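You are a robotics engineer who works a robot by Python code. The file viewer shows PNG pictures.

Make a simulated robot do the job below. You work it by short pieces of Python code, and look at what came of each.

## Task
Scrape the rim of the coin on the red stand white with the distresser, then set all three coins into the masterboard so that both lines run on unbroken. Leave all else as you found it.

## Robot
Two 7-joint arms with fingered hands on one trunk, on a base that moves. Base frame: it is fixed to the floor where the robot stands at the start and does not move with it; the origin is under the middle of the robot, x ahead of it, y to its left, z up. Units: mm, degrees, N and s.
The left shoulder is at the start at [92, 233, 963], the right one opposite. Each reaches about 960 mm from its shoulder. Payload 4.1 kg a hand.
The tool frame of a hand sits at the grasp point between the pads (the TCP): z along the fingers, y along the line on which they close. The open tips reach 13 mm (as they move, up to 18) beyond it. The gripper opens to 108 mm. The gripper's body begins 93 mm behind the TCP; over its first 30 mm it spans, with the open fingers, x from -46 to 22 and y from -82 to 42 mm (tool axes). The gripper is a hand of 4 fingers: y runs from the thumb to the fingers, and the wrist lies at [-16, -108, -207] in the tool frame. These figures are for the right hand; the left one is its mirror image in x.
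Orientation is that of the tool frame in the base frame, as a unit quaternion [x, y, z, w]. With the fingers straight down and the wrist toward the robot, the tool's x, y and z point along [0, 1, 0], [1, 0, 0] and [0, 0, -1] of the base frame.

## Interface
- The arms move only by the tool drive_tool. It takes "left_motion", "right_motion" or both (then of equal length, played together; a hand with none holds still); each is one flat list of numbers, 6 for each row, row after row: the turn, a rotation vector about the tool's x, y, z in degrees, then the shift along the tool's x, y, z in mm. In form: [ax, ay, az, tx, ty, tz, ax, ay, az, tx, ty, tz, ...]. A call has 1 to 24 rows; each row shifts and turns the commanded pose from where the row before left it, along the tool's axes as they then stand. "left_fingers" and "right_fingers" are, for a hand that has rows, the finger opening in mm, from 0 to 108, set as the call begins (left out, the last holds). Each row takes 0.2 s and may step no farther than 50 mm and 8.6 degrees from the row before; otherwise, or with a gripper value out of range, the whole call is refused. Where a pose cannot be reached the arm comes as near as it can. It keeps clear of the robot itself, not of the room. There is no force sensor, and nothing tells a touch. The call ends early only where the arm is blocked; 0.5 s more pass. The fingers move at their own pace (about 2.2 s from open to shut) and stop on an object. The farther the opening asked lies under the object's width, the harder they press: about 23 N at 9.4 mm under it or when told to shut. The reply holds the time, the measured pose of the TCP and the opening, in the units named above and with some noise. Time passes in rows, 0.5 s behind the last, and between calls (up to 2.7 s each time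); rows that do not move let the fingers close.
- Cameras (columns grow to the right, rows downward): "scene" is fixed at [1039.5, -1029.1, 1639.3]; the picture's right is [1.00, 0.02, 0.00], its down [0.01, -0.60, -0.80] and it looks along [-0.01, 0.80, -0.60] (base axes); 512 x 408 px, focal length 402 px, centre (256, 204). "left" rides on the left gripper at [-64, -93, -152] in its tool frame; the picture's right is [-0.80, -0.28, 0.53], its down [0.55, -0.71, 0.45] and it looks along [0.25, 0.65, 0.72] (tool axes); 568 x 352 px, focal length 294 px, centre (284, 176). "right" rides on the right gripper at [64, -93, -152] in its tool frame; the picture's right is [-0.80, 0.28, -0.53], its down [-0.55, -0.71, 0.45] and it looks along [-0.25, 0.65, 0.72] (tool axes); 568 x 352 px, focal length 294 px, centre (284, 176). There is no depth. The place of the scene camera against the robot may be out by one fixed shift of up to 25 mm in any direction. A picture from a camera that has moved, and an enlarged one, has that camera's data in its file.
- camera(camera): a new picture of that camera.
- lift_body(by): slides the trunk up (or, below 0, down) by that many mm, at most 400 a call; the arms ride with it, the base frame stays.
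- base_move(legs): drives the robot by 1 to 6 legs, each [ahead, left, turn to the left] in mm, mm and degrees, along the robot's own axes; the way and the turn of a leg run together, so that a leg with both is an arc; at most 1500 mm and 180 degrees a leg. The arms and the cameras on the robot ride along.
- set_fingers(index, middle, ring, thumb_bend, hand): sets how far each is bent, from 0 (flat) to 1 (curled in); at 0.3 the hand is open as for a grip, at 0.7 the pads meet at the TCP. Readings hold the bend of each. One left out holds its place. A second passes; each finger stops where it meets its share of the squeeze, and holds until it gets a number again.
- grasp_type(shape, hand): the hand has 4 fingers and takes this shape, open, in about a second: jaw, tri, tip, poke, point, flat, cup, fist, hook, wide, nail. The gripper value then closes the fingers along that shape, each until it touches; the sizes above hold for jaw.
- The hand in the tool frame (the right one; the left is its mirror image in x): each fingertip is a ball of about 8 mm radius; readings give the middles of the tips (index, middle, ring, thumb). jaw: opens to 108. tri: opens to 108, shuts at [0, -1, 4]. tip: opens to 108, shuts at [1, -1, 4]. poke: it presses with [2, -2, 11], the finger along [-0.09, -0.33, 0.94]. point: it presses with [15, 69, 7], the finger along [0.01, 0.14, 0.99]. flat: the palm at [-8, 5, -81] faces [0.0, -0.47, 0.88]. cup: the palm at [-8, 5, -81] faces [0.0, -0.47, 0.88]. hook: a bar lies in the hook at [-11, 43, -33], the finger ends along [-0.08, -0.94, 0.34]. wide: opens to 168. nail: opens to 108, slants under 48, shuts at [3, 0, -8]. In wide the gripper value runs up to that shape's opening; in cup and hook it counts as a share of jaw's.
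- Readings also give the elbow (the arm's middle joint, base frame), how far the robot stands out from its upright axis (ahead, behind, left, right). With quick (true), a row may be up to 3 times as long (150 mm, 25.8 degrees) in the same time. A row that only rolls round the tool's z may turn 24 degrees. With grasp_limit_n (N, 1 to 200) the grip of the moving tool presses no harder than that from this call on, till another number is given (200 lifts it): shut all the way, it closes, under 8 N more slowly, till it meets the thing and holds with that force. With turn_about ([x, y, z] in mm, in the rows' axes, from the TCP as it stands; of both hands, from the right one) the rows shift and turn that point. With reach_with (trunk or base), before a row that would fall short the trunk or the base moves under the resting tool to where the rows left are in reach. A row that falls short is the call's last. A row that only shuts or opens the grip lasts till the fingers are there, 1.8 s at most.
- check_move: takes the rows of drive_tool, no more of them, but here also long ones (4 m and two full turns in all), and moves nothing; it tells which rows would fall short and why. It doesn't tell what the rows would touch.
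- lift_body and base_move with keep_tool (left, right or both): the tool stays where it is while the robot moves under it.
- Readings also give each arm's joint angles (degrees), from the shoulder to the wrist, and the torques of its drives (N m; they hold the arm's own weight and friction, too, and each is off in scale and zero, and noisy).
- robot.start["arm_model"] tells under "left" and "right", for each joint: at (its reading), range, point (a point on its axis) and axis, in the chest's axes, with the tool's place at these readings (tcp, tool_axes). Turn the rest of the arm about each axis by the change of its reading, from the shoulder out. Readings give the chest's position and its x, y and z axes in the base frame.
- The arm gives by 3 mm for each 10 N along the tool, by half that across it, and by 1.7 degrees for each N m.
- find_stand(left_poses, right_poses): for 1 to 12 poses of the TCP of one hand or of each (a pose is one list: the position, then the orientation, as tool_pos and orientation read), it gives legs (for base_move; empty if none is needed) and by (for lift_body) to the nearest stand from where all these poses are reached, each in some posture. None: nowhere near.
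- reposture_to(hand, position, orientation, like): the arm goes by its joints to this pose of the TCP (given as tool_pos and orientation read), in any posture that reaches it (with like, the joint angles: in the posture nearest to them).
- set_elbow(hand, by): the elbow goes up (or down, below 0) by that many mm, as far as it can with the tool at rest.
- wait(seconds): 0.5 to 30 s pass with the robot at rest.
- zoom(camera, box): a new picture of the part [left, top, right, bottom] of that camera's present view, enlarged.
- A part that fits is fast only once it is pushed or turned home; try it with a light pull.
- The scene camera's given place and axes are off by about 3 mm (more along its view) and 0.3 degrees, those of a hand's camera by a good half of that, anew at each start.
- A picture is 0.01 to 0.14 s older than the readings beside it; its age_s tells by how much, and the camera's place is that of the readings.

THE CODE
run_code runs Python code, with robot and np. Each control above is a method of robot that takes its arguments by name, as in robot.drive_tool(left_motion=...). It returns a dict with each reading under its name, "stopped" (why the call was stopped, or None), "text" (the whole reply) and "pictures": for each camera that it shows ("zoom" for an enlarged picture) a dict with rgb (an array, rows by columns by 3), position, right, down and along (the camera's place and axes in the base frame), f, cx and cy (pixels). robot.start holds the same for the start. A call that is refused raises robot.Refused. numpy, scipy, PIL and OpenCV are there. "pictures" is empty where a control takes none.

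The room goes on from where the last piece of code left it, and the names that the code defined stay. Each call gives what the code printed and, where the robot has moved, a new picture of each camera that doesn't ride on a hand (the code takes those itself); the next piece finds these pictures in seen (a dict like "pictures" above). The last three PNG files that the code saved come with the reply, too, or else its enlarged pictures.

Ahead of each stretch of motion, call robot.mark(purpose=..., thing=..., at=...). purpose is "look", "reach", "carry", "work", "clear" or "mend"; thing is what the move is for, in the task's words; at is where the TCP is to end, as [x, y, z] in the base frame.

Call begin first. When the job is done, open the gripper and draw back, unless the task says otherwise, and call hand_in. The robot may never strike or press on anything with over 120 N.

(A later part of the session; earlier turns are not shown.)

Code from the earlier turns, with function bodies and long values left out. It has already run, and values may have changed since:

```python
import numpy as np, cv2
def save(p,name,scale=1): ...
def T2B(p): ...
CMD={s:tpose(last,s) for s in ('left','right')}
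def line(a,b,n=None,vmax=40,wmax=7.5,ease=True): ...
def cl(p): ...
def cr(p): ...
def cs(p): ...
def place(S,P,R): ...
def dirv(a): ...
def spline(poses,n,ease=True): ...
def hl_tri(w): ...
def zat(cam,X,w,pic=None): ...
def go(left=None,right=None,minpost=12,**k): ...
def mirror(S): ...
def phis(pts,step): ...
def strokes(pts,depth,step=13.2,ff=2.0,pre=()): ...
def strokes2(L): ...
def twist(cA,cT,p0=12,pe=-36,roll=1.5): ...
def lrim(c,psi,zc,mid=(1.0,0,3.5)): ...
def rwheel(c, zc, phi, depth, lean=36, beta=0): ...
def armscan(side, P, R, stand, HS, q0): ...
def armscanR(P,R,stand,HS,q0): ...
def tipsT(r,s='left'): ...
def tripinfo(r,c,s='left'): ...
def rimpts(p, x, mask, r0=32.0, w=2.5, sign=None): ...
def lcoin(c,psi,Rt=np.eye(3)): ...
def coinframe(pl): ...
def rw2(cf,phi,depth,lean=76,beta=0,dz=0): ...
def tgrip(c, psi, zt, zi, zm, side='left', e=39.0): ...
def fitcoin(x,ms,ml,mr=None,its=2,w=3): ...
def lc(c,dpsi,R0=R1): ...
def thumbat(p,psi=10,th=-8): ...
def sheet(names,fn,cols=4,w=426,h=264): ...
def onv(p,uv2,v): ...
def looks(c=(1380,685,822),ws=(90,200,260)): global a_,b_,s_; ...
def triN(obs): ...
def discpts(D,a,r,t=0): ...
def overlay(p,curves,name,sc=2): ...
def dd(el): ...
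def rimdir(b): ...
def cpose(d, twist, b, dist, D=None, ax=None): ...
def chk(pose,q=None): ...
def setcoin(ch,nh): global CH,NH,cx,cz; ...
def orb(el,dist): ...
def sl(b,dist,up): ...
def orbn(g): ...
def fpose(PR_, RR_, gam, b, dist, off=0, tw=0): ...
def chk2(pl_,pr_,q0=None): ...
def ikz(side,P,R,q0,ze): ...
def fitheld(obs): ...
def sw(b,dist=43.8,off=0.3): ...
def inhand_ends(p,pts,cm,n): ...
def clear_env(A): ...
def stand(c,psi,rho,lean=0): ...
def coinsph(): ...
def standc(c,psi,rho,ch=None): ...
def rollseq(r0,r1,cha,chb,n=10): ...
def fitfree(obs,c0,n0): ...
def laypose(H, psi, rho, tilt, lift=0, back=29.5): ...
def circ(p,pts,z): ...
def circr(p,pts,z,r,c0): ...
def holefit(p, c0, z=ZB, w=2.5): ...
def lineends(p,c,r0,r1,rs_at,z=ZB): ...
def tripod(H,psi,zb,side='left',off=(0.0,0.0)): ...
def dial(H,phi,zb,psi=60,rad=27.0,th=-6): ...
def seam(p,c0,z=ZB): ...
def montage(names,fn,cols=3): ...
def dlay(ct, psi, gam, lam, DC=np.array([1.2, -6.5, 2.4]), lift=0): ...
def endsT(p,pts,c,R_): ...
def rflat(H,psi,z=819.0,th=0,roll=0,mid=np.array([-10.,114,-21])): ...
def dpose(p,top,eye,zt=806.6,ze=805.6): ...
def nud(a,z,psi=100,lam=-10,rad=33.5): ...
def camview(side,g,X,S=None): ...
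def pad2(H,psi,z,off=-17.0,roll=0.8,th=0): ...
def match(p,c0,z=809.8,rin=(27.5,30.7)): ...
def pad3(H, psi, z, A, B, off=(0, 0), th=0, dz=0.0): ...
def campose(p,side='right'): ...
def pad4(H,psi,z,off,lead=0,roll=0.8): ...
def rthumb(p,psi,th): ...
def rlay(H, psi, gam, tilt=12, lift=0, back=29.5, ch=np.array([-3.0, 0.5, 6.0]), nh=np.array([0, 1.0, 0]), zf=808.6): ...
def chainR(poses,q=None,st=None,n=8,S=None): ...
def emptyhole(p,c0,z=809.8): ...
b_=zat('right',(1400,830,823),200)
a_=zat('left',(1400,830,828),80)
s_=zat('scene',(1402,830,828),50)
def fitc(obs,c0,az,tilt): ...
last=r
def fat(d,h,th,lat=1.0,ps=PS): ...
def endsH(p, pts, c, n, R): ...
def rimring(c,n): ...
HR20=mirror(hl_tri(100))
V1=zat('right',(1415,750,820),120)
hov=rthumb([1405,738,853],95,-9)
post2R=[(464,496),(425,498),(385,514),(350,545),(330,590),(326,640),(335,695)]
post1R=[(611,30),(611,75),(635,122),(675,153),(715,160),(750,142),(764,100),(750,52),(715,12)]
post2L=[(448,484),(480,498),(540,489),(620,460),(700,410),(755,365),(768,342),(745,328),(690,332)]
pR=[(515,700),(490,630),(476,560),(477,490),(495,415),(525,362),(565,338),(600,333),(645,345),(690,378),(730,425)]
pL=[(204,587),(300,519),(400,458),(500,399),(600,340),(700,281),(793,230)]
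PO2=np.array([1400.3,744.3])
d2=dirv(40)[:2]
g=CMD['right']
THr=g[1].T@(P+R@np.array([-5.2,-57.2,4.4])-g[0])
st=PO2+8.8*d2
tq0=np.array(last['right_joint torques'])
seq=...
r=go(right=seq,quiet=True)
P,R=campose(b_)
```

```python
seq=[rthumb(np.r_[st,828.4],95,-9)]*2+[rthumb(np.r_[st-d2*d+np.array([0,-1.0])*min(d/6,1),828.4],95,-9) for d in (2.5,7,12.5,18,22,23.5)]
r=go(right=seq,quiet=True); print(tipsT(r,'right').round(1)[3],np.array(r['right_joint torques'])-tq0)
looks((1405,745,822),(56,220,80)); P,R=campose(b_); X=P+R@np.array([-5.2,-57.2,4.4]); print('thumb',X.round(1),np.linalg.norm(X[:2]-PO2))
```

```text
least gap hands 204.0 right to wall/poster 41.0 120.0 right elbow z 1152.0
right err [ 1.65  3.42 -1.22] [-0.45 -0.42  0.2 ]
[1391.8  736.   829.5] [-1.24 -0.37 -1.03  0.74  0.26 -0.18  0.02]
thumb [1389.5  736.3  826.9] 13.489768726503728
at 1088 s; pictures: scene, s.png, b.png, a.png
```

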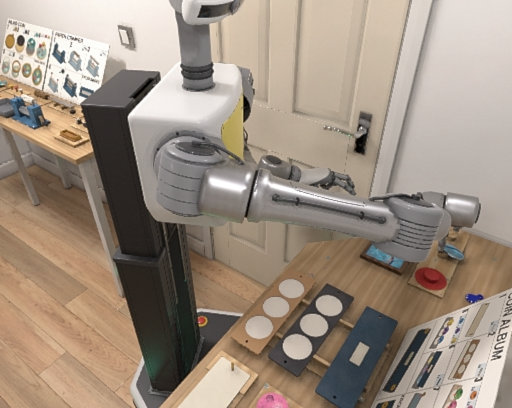

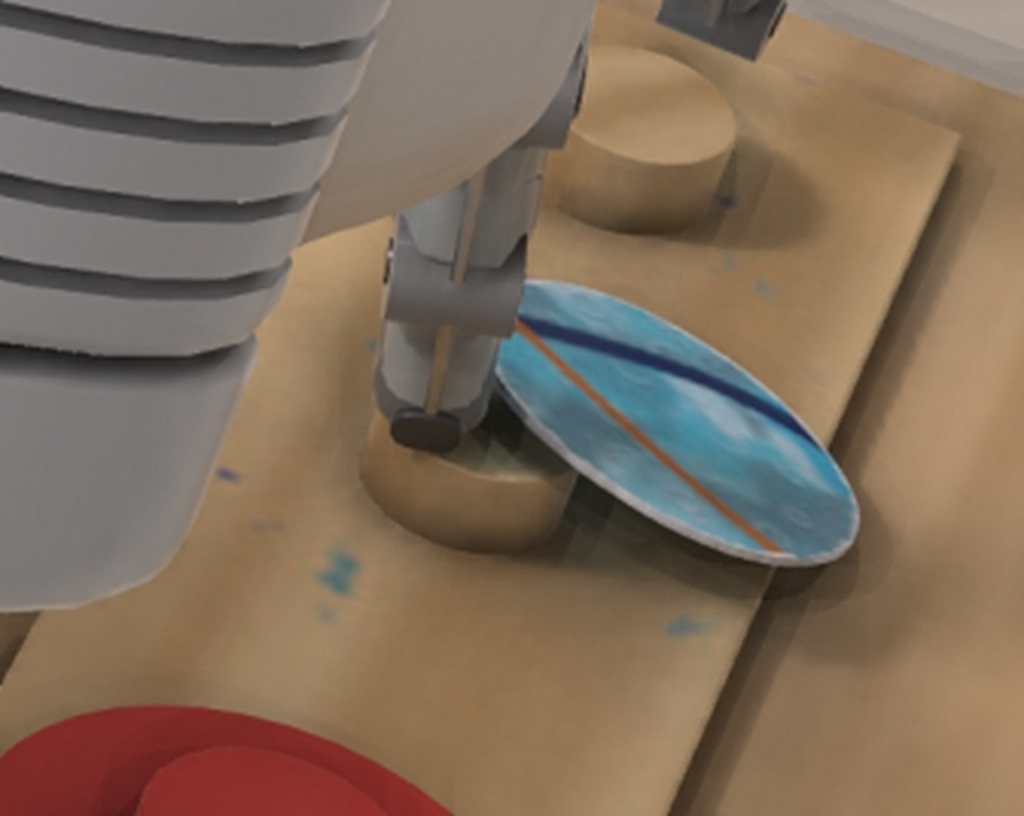

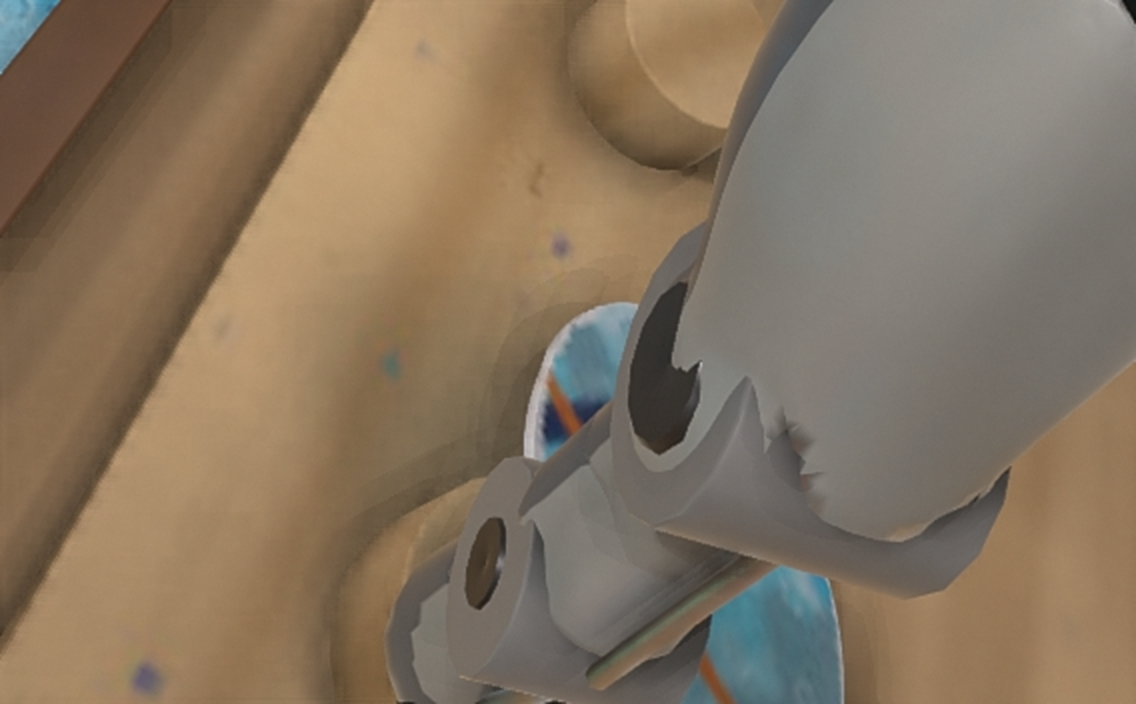

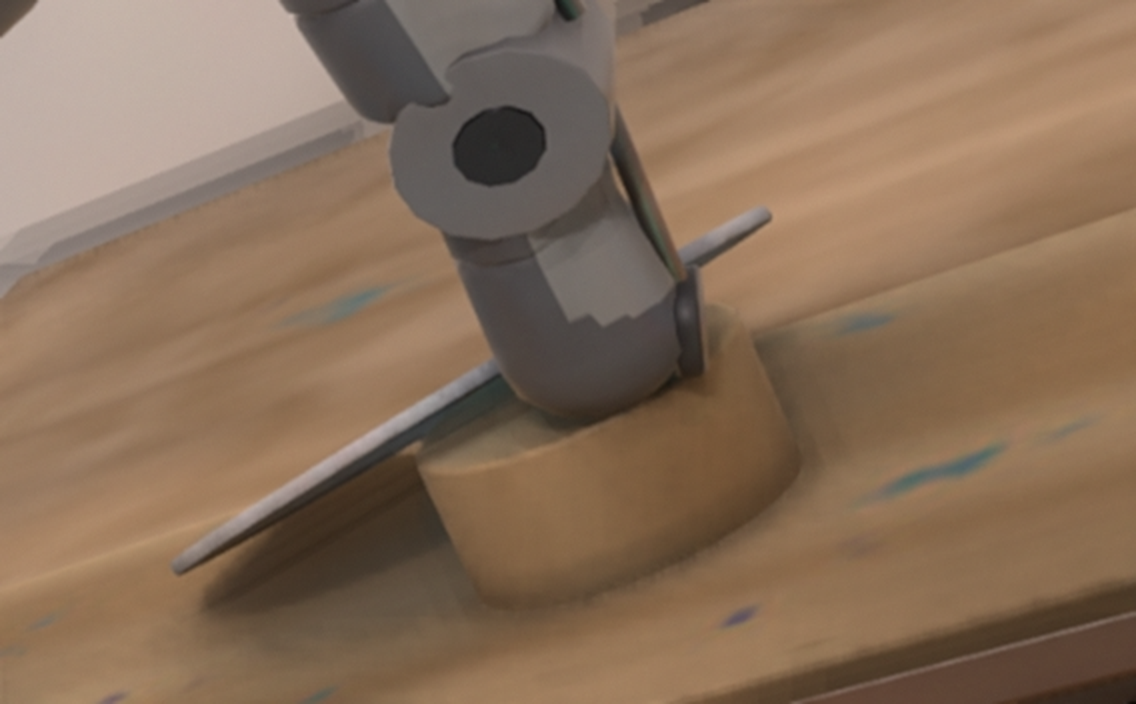

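```python
THr=np.array([-6.0,-56.5,4.3]); TH2=-27
P0,R0=CMD['right']; cur=P0+R0@THr
seq=[rthumb(cur+[-1,-1,5],95,-9)]+spline([rthumb(cur+[-1,-1,5],95,-9),rthumb([1391,737,843],95,-16),rthumb(np.r_[st,843],95,TH2)],6)
robot.mark(purpose='mend',thing='coin leaning on the middle brown stand',at=list(T2B(rthumb(np.r_[st,828],95,TH2)[0])))
r=go(right=seq); print(r['right_fingertips'],tipsT(r,'right').round(1)[3])
looks((1412,750,826),(56,220,80)); P,R=campose(b_); X=P+R@np.array([-5.2,-57.2,4.4]); print('thumb',X.round(1))
```

```text
least gap hands 205.0 right to wall/poster 58.0 79.0 right elbow z 1132.0
{'time': 1090.3, 'stopped': None}
left T [1068.72  707.69  877.7 ] psi 45.4 z [ 44.5  32.1 -83.6] w 101.8 q [-14.  46. -55. 138. -57. -77.  88.] elbow [614. 752. 951.]
right T [1397.98  799.06  872.1 ] psi 95.0 z [ -3.7  44.8 -89.3] w 102.6 q [ 73.  20. -92.  71.  71.  -3.  10.] elbow [1363.  295. 1135.]
right err [ 1.13  1.42 -0.38] [-0.29 -0.16 -0.06]
[[8.3, 57.9, 5.1], [-9.0, 58.9, 4.2], [-27.3, -8.5, -60.0], [-7.1, -57.1, 3.9]] [1409.4  750.6  843. ]
thumb [1406.7  751.   842.6]
at 1090 s; pictures: scene, s.png, b.png, a.png
```

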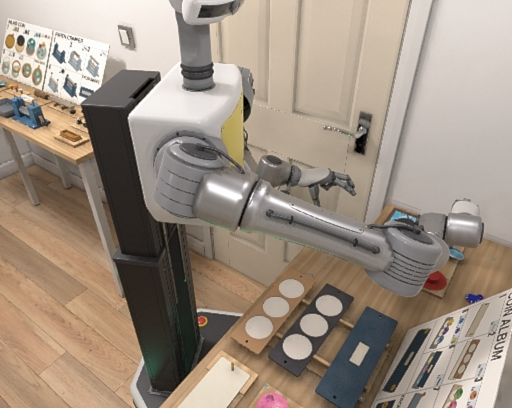

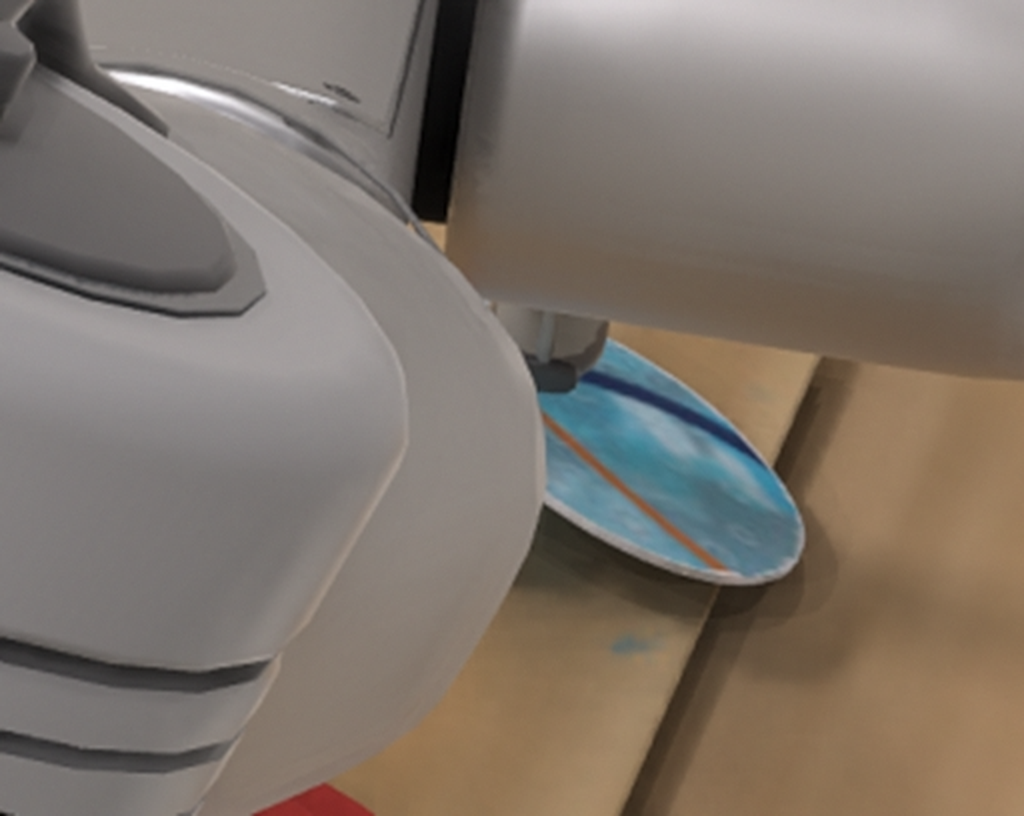

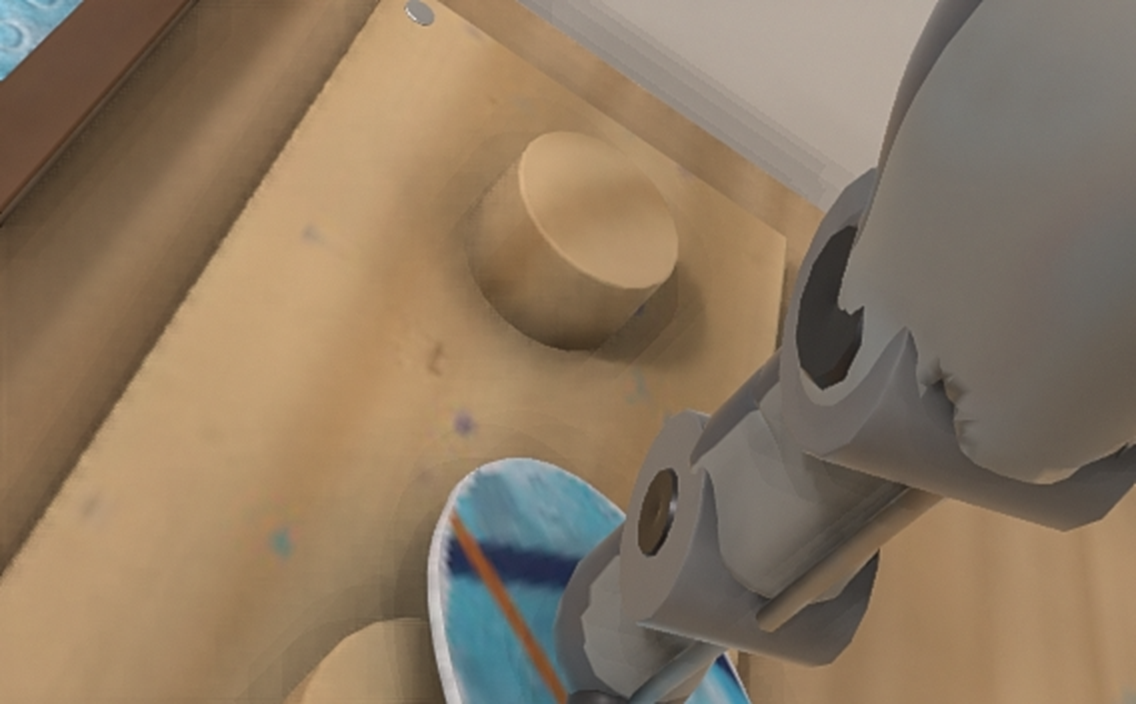

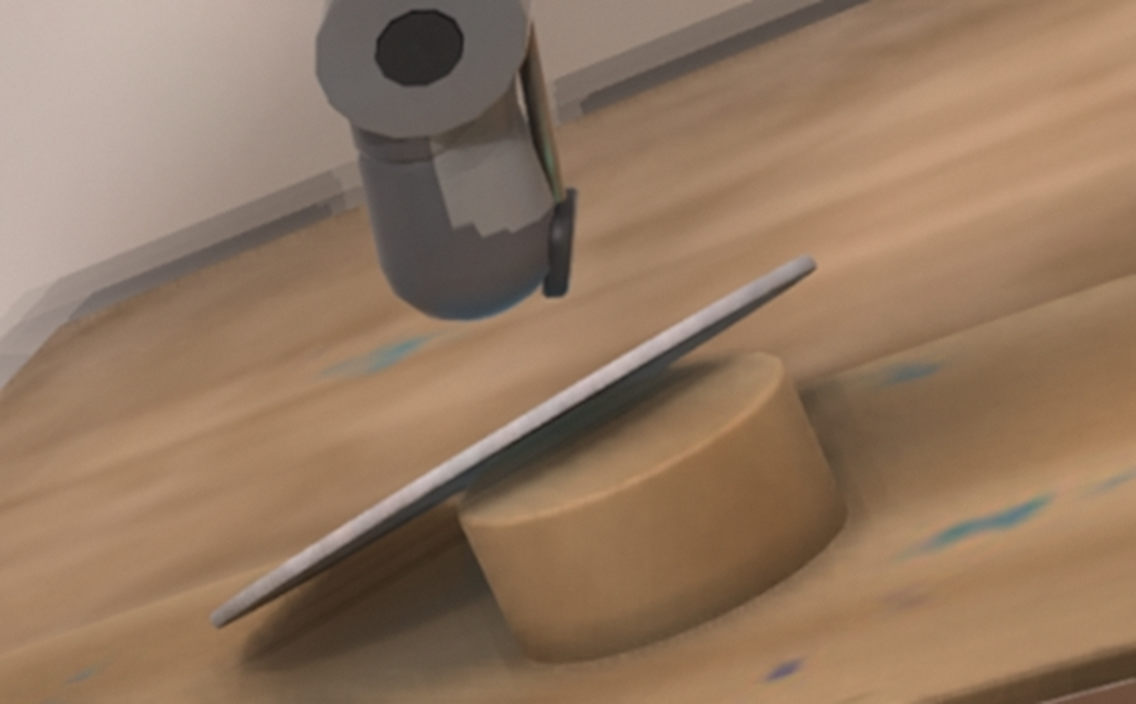

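```python
r=robot.set_fingers(thumb_bend=0.1,hand='right'); last=r; print(r['right_fingertips'],r['right_bend'])
T0=np.array([-8.,-88,-7]); THr=T0
hov=rthumb(np.r_[st,843],95,-14); 
r=go(right=line(CMD['right'],hov,n=5)); print(r['right_fingertips'],r['right_bend'],tipsT(r,'right').round(1))
looks((1412,750,826),(56,260,80))
```

```text
[[8.3, 57.9, 5.1], [-9.0, 58.9, 4.2], [-27.3, -8.5, -60.0], [-8.8, -76.9, -5.1]] [0.32, 0.33, 0.95, 0.07]
least gap hands 210.0 right to wall/poster 12.0 89.0 right elbow z 1147.0
Traceback (most recent call last):
  File "code722", line 4, in <module>
    r=go(right=line(CMD['right'],hov,n=5)); print(r['right_fingertips'],r['right_bend'],tipsT(r,'right').round(1))
  File "code261", line 11, in go
    assert o[:,4].min()>=minpost and o[:,3].min()>=15 and o[:,9].min()>=900,'right arm too near'
           ^^^^^^^^^^^^^^^^^^^^^^^^^^^^^^^^^^^^^^^^^^^^^^^^^^^^^^^^^^^^^^^^
AssertionError: right arm too near
at 1092 s; pictures: scene
```

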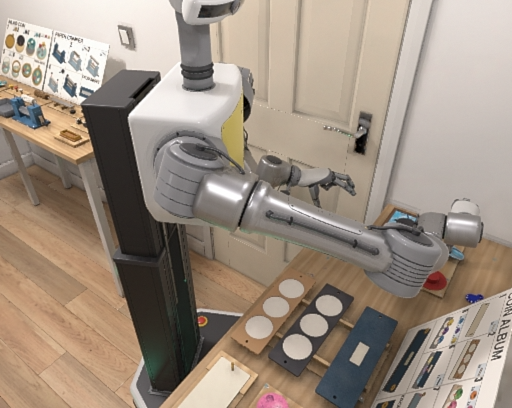

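```python
THr=np.array([-7.8,-77,-3.7]); PSD=84; THD=-11
hov=rthumb(np.r_[st,843],PSD,THD)
r=go(right=line(CMD['right'],hov,n=5)); print(r['right_fingertips'],r['right_bend'],tipsT(r,'right').round(1))
looks((1412,750,826),(56,260,80)); P,R=campose(b_); print((P+R@np.array(r['right_fingertips'][3])).round(1))
```

```text
least gap hands 201.0 right to wall/poster 20.0 85.0 right elbow z 1122.0
{'time': 1093.6, 'stopped': None}
left T [1068.89  707.45  877.8 ] psi 45.4 z [ 44.5  32.1 -83.6] w 101.8 q [-14.  46. -55. 138. -57. -77.  88.] elbow [615. 751. 952.]
right T [1409.07  829.    854.1 ] psi 83.9 z [  2.4  19.1 -98.1] w 122.0 q [ 75.   9. -86.  59.  66. -24.  20.] elbow [1322.  354. 1130.]
right err [1.81 2.36 0.04] [ 0.07 -0.19 -0.1 ]
[[8.3, 57.9, 5.1], [-9.0, 58.9, 4.2], [-27.3, -8.5, -60.0], [-8.8, -76.9, -5.1]] [0.32, 0.33, 0.95, 0.07] [[1406.9  887.4  860.2]
 [1424.2  886.3  861.3]
 [1433.9  806.4  911.4]
 [1409.7  752.1  844.3]]
[1407.2  751.4  845. ]
at 1094 s; pictures: scene, s.png, b.png, a.png
```

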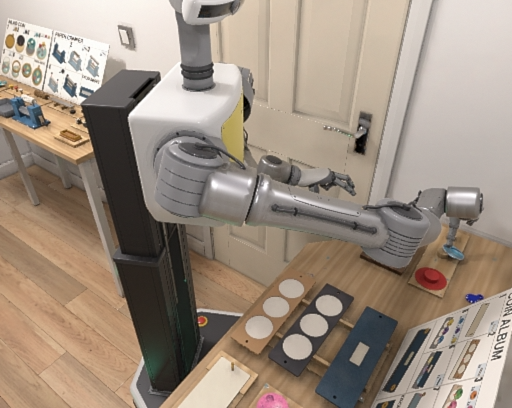

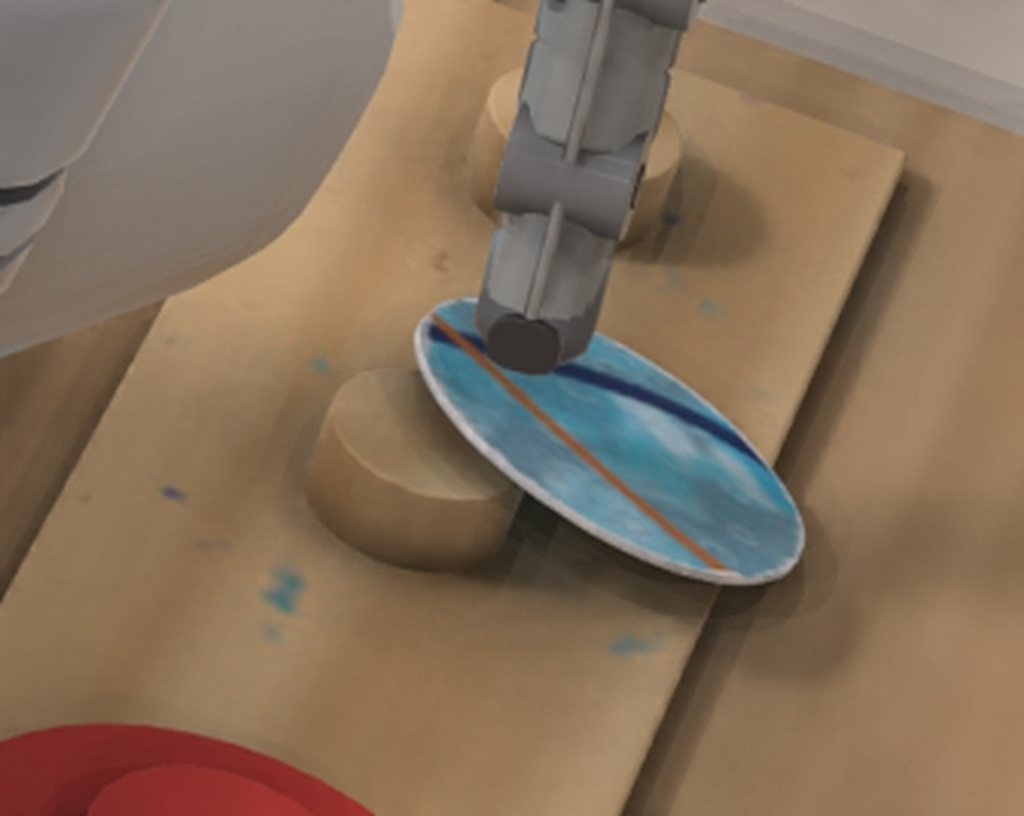

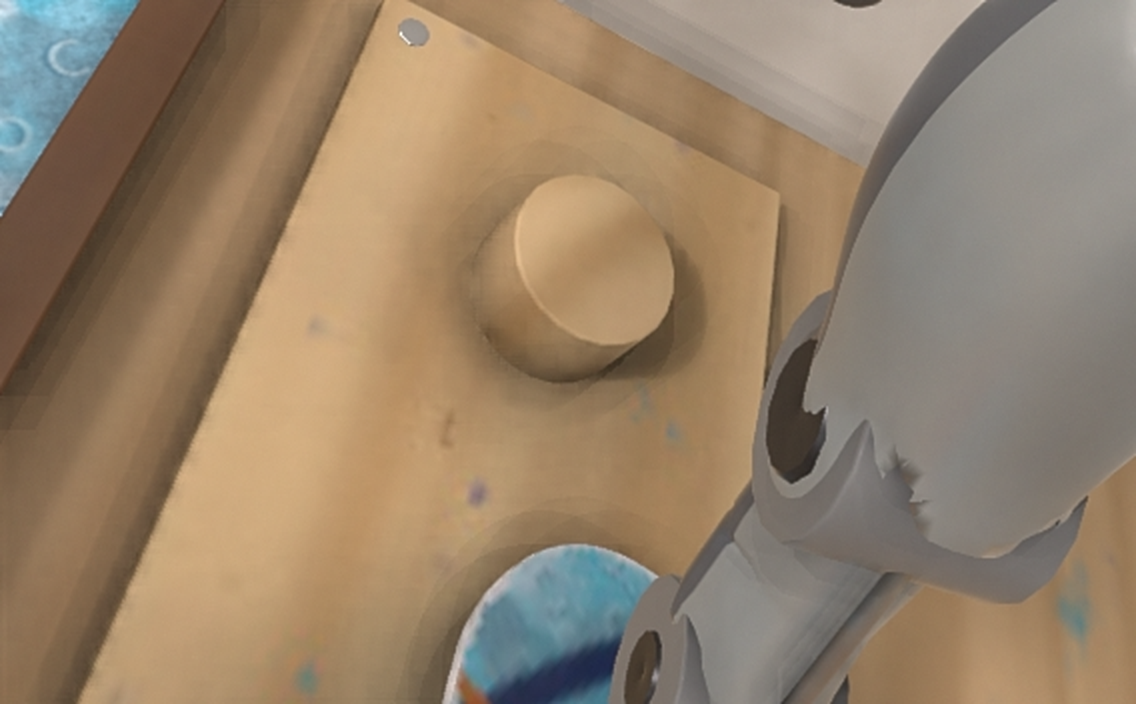

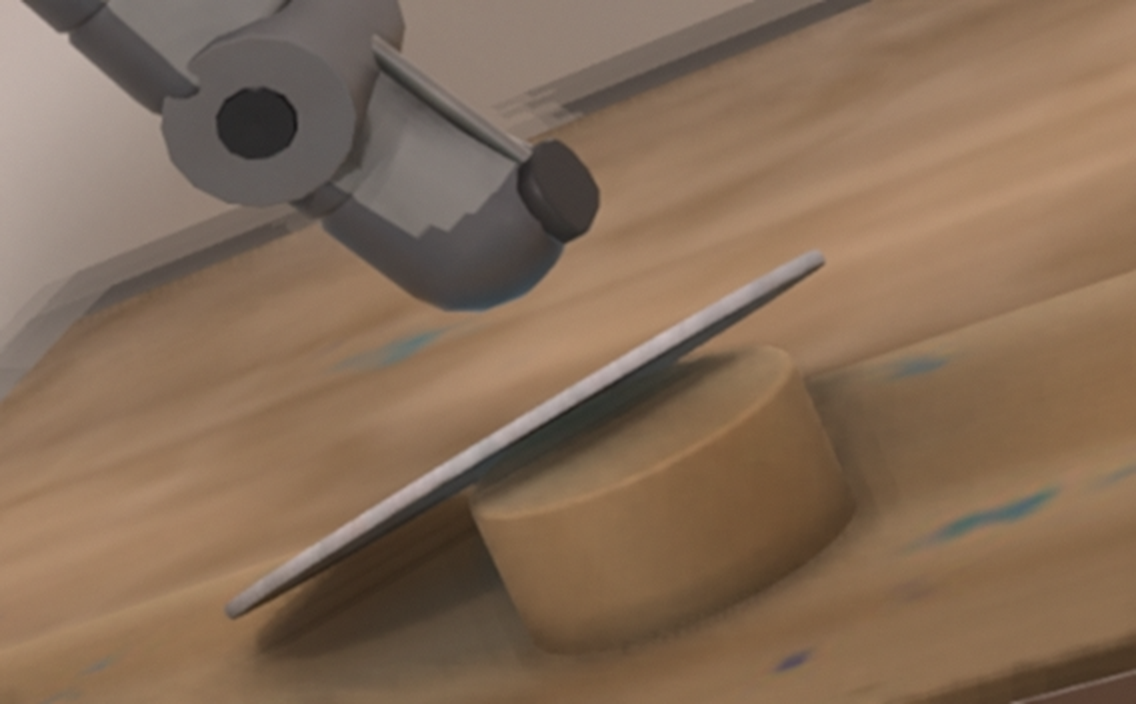

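```python
X,e=triN([(cl(a_),(478,222)),(cs(s_),(532,312))]); print(X.round(1),e)
pl_=[(471,503),(503,518),(563,509),(643,480),(723,430),(778,385),(791,360),(768,346),(713,351)]
ps_=[(415,369),(375,370),(342,390),(330,420),(345,455),(390,486),(445,499),(490,492)]
for z in (819.5,820.5,821.5): print(z,circ(cl(a_),pl_,z),circ(cs(s_),ps_,z))
ptsS=[(421,335),(432,312),(470,299),(620,350),(700,405),(770,470),(802,530),(790,562),(750,577),(690,565),(600,523),(510,460),(445,395)]
ptsL=[(226,608),(320,541),(420,480),(520,421),(620,362),(720,303),(815,252)]
c2,Rc2=fitc([(cs(s_),ptsS),(cl(a_),ptsL)],[1425,762,818],46,20)
g=CMD['right']; print('thumb in command frame',(g[1].T@(X-g[0])).round(1))
```

```text
[1407.7  751.7  844. ] [np.float64(0.2), np.float64(0.2)]
819.5 (array([1404.3,  745.7,   15.3]), np.float64(1.1)) (array([1400.3,  744.6,   14.6]), np.float64(0.8))
820.5 (array([1401.3,  744.4,   15.2]), np.float64(1.1)) (array([1400.4,  743.4,   14.6]), np.float64(0.8))
821.5 (array([1398.3,  743. ,   15.1]), np.float64(1.1)) (array([1400.5,  742.2,   14.5]), np.float64(0.8))
centre [1424.04  764.25  817.12] normal [0.22 0.26 0.94] tilt 19.9 res 1.13 low [1443.48  787.21  806.22] high [1404.59  741.29  828.02]
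falls toward 49.9
thumb in command frame [ -8.3 -75.   -4.3]
at 1094 s; pictures: none, as the robot has not moved
```

```python
THr=g[1].T@(X-g[0]); PO2=np.array([1400.8,743.9]); d2=dirv(42)[:2]; st=PO2+9.2*d2; tq0=np.array(last['right_joint torques'])
seq=[rthumb(np.r_[st,z],PSD,THD) for z in (838,834,831,828.5,827.3)]+[rthumb(np.r_[st-d2*d,827.3],PSD,THD) for d in (2,6,10,12)]
r=go(right=seq,quiet=True); print(r['right_fingertips'][3],tipsT(r,'right').round(1)[3],np.array(r['right_joint torques'])-tq0)
looks((1408,748,824),(56,260,80))
```

```text
least gap hands 190.0 right to wall/poster 21.0 124.0 right elbow z 1115.0
right err [-0.79  2.47  1.34] [-0.67 -0.16  0.08]
[-10.2, -79.7, -7.1] [1399.4  739.1  831.4] [-2.63  0.85 -0.59  0.75  0.22 -0.25  0.03]
at 1096 s; pictures: scene, s.png, b.png, a.png
```

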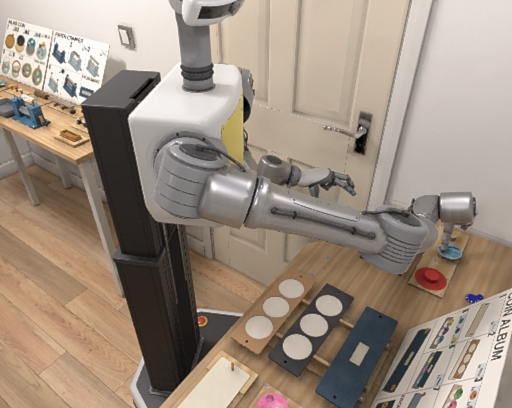

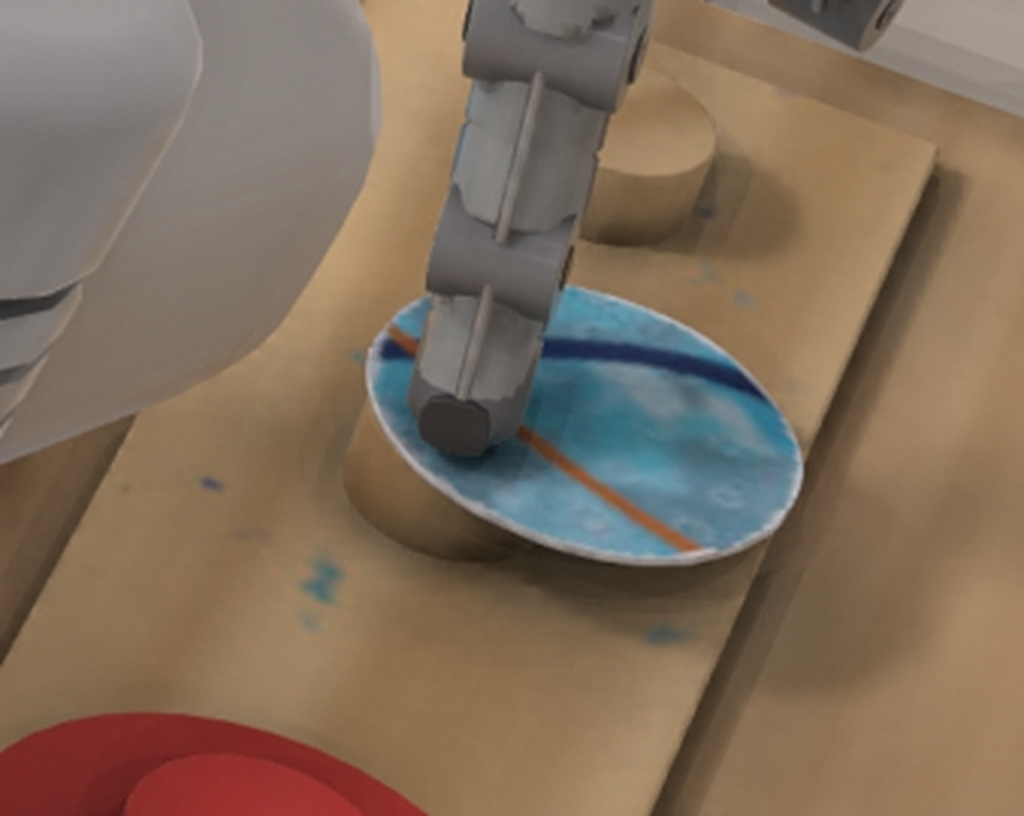

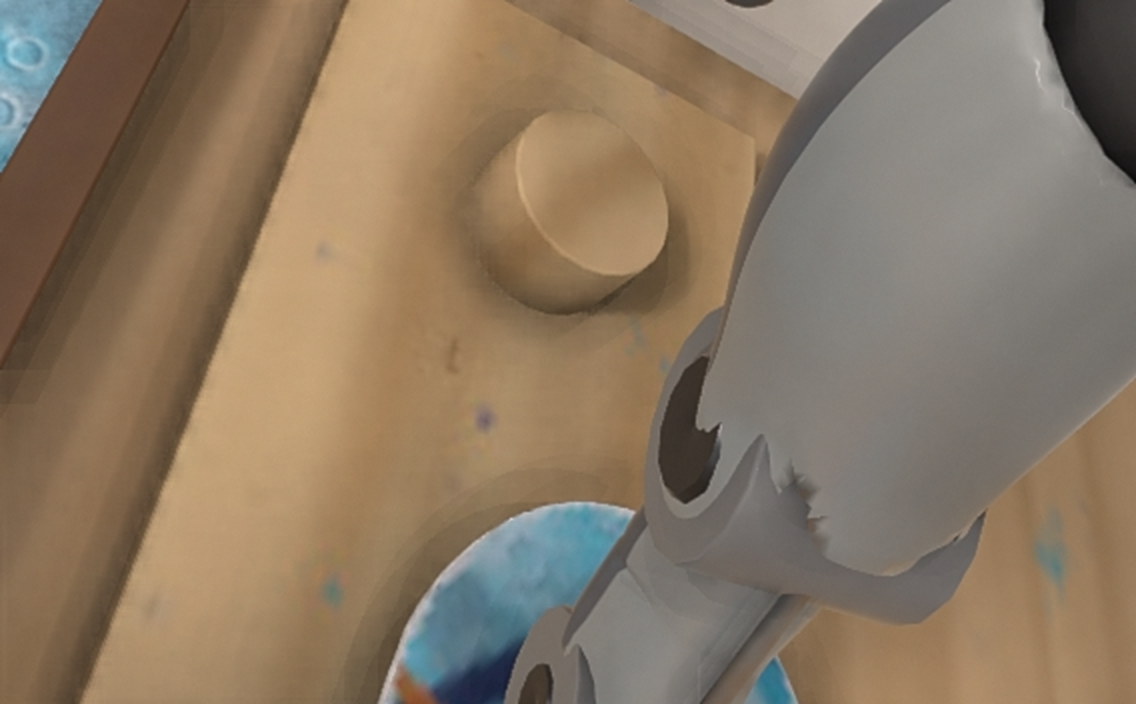

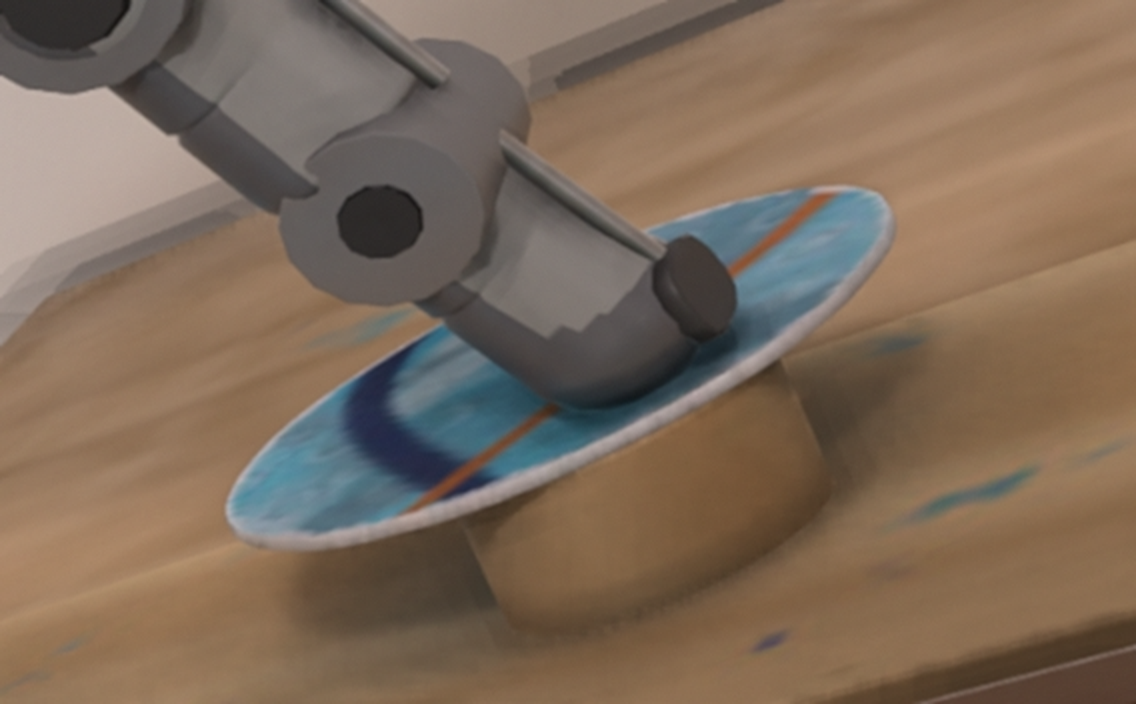

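```python
X,e=triN([(cl(a_),(603,322)),(cs(s_),(468,398))]); print(X.round(1),e,np.linalg.norm(X[:2]-PO2))
ptsS=[(370,370),(385,330),(425,297),(580,287),(660,310),(740,360),(790,420),(802,475),(775,525),(720,552),(650,558),(560,541),(470,500),(400,440)]
ptsL=[(228,510),(255,462),(330,397),(430,331),(660,226),(750,196),(830,186),(882,200),(885,235),(840,290),(760,355),(640,422),(520,478),(400,518),(300,536),(245,532)]
c2,Rc2=fitc([(cs(s_),ptsS),(cl(a_),ptsL)],[1415,753,822],46,1); d=c2[:2]-PO2; print(d,np.linalg.norm(d),np.degrees(np.arctan2(d[1],d[0])))
```

```text
[1400.   740.1  829. ] [np.float64(0.2), np.float64(0.2)] 3.937408530316492
centre [1415.9   754.42  822.17] normal [-0.    0.01  1.  ] tilt 0.4 res 1.15 low [1410.34  785.93  821.93] high [1421.46  722.9   822.4 ]
falls toward 100.0
[15.1  10.52] 18.40129749119045 34.85103301963419
at 1096 s; pictures: none, as the robot has not moved
```

```python
P0,R0=CMD['right']; d3=dirv(210)
seq=[(P0+d3*d,R0) for d in (2.5,6.5,9.5,10.5)]
r=go(right=seq,quiet=True); print(r['right_fingertips'][3],tipsT(r,'right').round(1)[3])
looks((1404,745,824),(56,260,80))
```

```text
least gap hands 182.0 right to wall/poster 31.0 123.0 right elbow z 1114.0
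right err [0.42 2.07 1.34] [-0.67 -0.16  0.08]
[-9.9, -79.0, -5.8] [1391.3  734.4  830.3]
at 1097 s; pictures: scene, s.png, b.png, a.png
```

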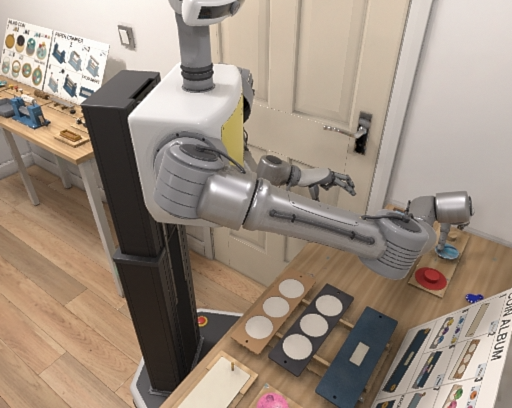

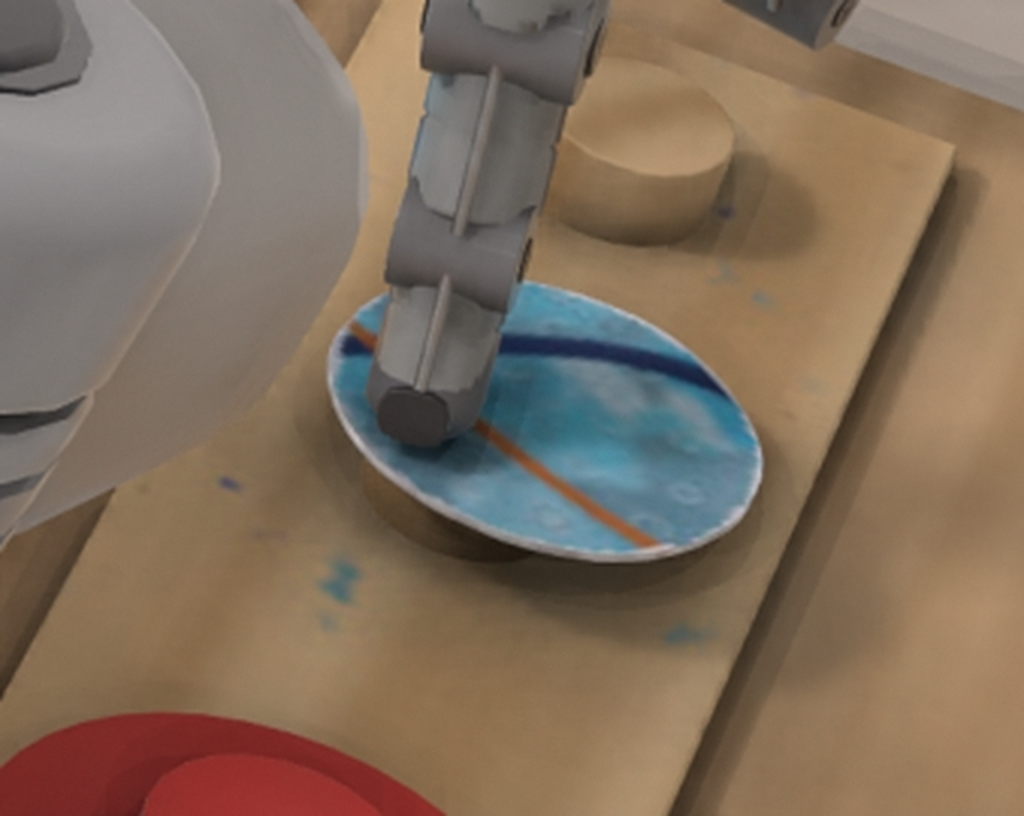

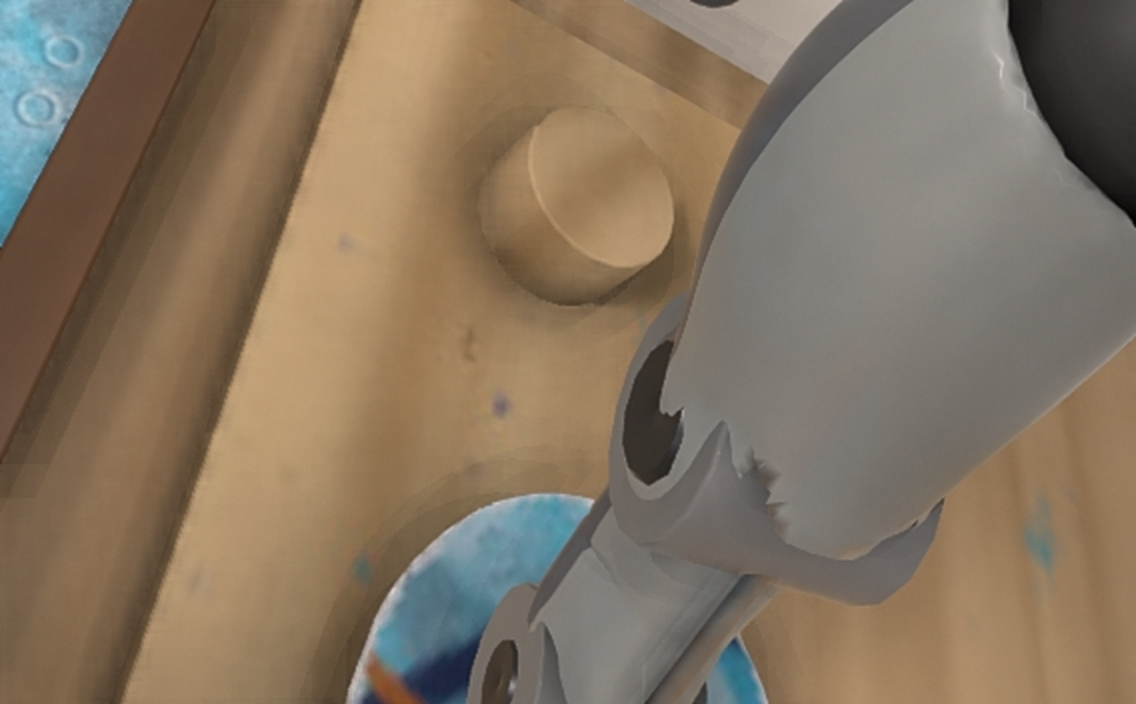

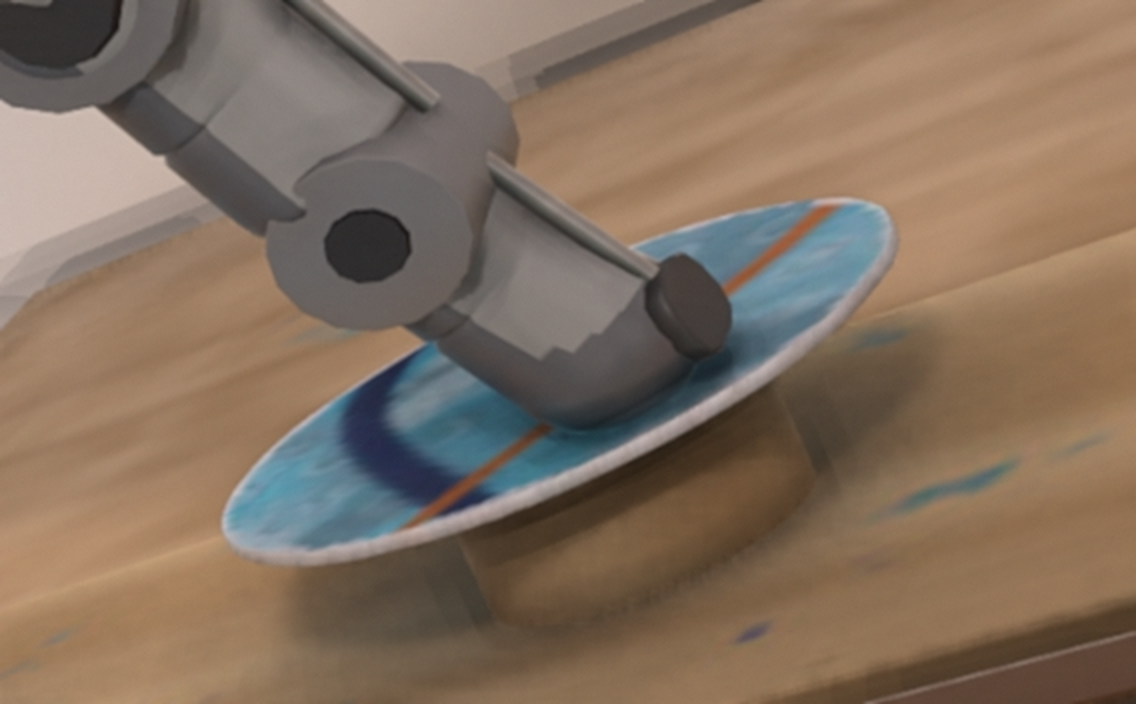

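```python
X,e=triN([(cl(a_),(597,343)),(cs(s_),(428,388))]); print(X.round(1),e,np.linalg.norm(X[:2]-PO2))
ptsS=[(331,370),(345,325),(385,294),(540,283),(620,305),(700,356),(748,415),(761,470),(735,521),(680,549),(610,554),(520,538),(430,497),(360,436)]
ptsL=[(223,525),(250,476),(326,411),(426,345),(660,237),(750,209),(835,198),(884,212),(888,248),(842,303),(760,369),(640,436),(520,492),(400,533),(300,551),(242,547)]
c2,Rc2=fitc([(cs(s_),ptsS),(cl(a_),ptsL)],[1408,749,822],46,1); d=c2[:2]-PO2; print(d,np.linalg.norm(d),np.degrees(np.arctan2(d[1],d[0])))
e2=endsT(cs(s_),[(350,322),(660,549),(340,345),(727,388)],c2,np.eye(3)); print(e2)
print('turn needed',((np.array([83.3,228.6,97.2,314.5])-[e[0] for e in e2]+180)%360-180).round(1))
```

```text
[1391.9  736.9  828.9] [np.float64(0.1), np.float64(0.1)] 11.32449828036376
centre [1408.12  750.23  822.19] normal [0.   0.01 1.  ] tilt 0.5 res 0.85 low [1419.85  780.    821.9 ] high [1396.4   720.46  822.49]
falls toward 68.4
[7.32 6.33] 9.678970026668429 40.82201032498503
[(174.3, 31.4), (317.3, 31.0), (186.0, 31.1), (45.5, 31.3)]
turn needed [-91.  -88.7 -88.8 -91. ]
at 1097 s; pictures: none, as the robot has not moved
```

```python
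P0,R0=CMD['right']; mv=np.r_[PO2+np.array([4.5,4.5])-X[:2],0]; dg=np.array([-7.6,-8.6,0])
seq=[(P0+[0,0,3],R0),(P0+[0,0,7],R0),(P0+mv*0.5+[0,0,9],R0),(P0+mv+[0,0,7],R0),(P0+mv+[0,0,3],R0),(P0+mv,R0)]+[(P0+mv+dg*k,R0) for k in (0.15,0.5,0.85,1.0,1.0)]+[(P0+mv+dg+[0,0,h],R0) for h in (3,9,18)]
r=go(right=seq,quiet=True)
THr=np.array([-3.6,-40.3,5.2]); PS=100; tp=PO2+np.array([0,-2.])-29.3*dirv(PS)[:2]; hov=rthumb(np.r_[tp,845],PS,-14)
robot.mark(purpose='reach',thing='coin on the middle brown stand',at=list(T2B(rthumb(np.r_[tp,822],PS,-14)[0])))
sq=line(CMD['right'],hov,n=7); print([round((p[0]+p[1]@np.array([-6,-75+35*(i+1)/7,0]))[2]) for i,p in enumerate(sq)])
HR20=mirror(hl_tri(90)); r=go(right=sq,rf=70); HR20=mirror(hl_tri(70)); print(r['right_fingertips'],tipsT(r,'right').round(1))
looks((1402,738,826),(56,220,80))
```

```text
least gap hands 183.0 right to wall/poster 23.0 124.0 right elbow z 1115.0
right err [ 0.79  3.08 -1.36] [-0.22 -0.03 -0.05]
[842, 843, 844, 846, 847, 849, 850]
least gap hands 196.0 right to wall/poster 43.0 77.0 right elbow z 1128.0
{'time': 1102.4, 'stopped': None}
left T [1068.77  707.61  877.7 ] psi 45.4 z [ 44.5  32.1 -83.6] w 101.8 q [-14.  46. -55. 138. -57. -77.  88.] elbow [614. 753. 952.]
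right T [1397.65  751.87  859.3 ] psi 100.0 z [ -3.8  24.  -97. ] w 69.6 q [ 76.  23. -89.  76.  91. -19. -10.] elbow [1374.  283. 1160.]
right err [ 1.87  2.18 -0.49] [ 0.08 -0.22 -0.07]
[[9.5, 41.5, 4.0], [-9.2, 43.0, 4.4], [-27.3, -8.5, -60.0], [-5.5, -43.2, 2.6]] [[1381.2  790.8  865.4]
 [1399.3  795.6  865.5]
 [1428.2  734.1  915.6]
 [1410.2  712.2  846.3]]
at 1102 s; pictures: scene, s.png, b.png, a.png
```

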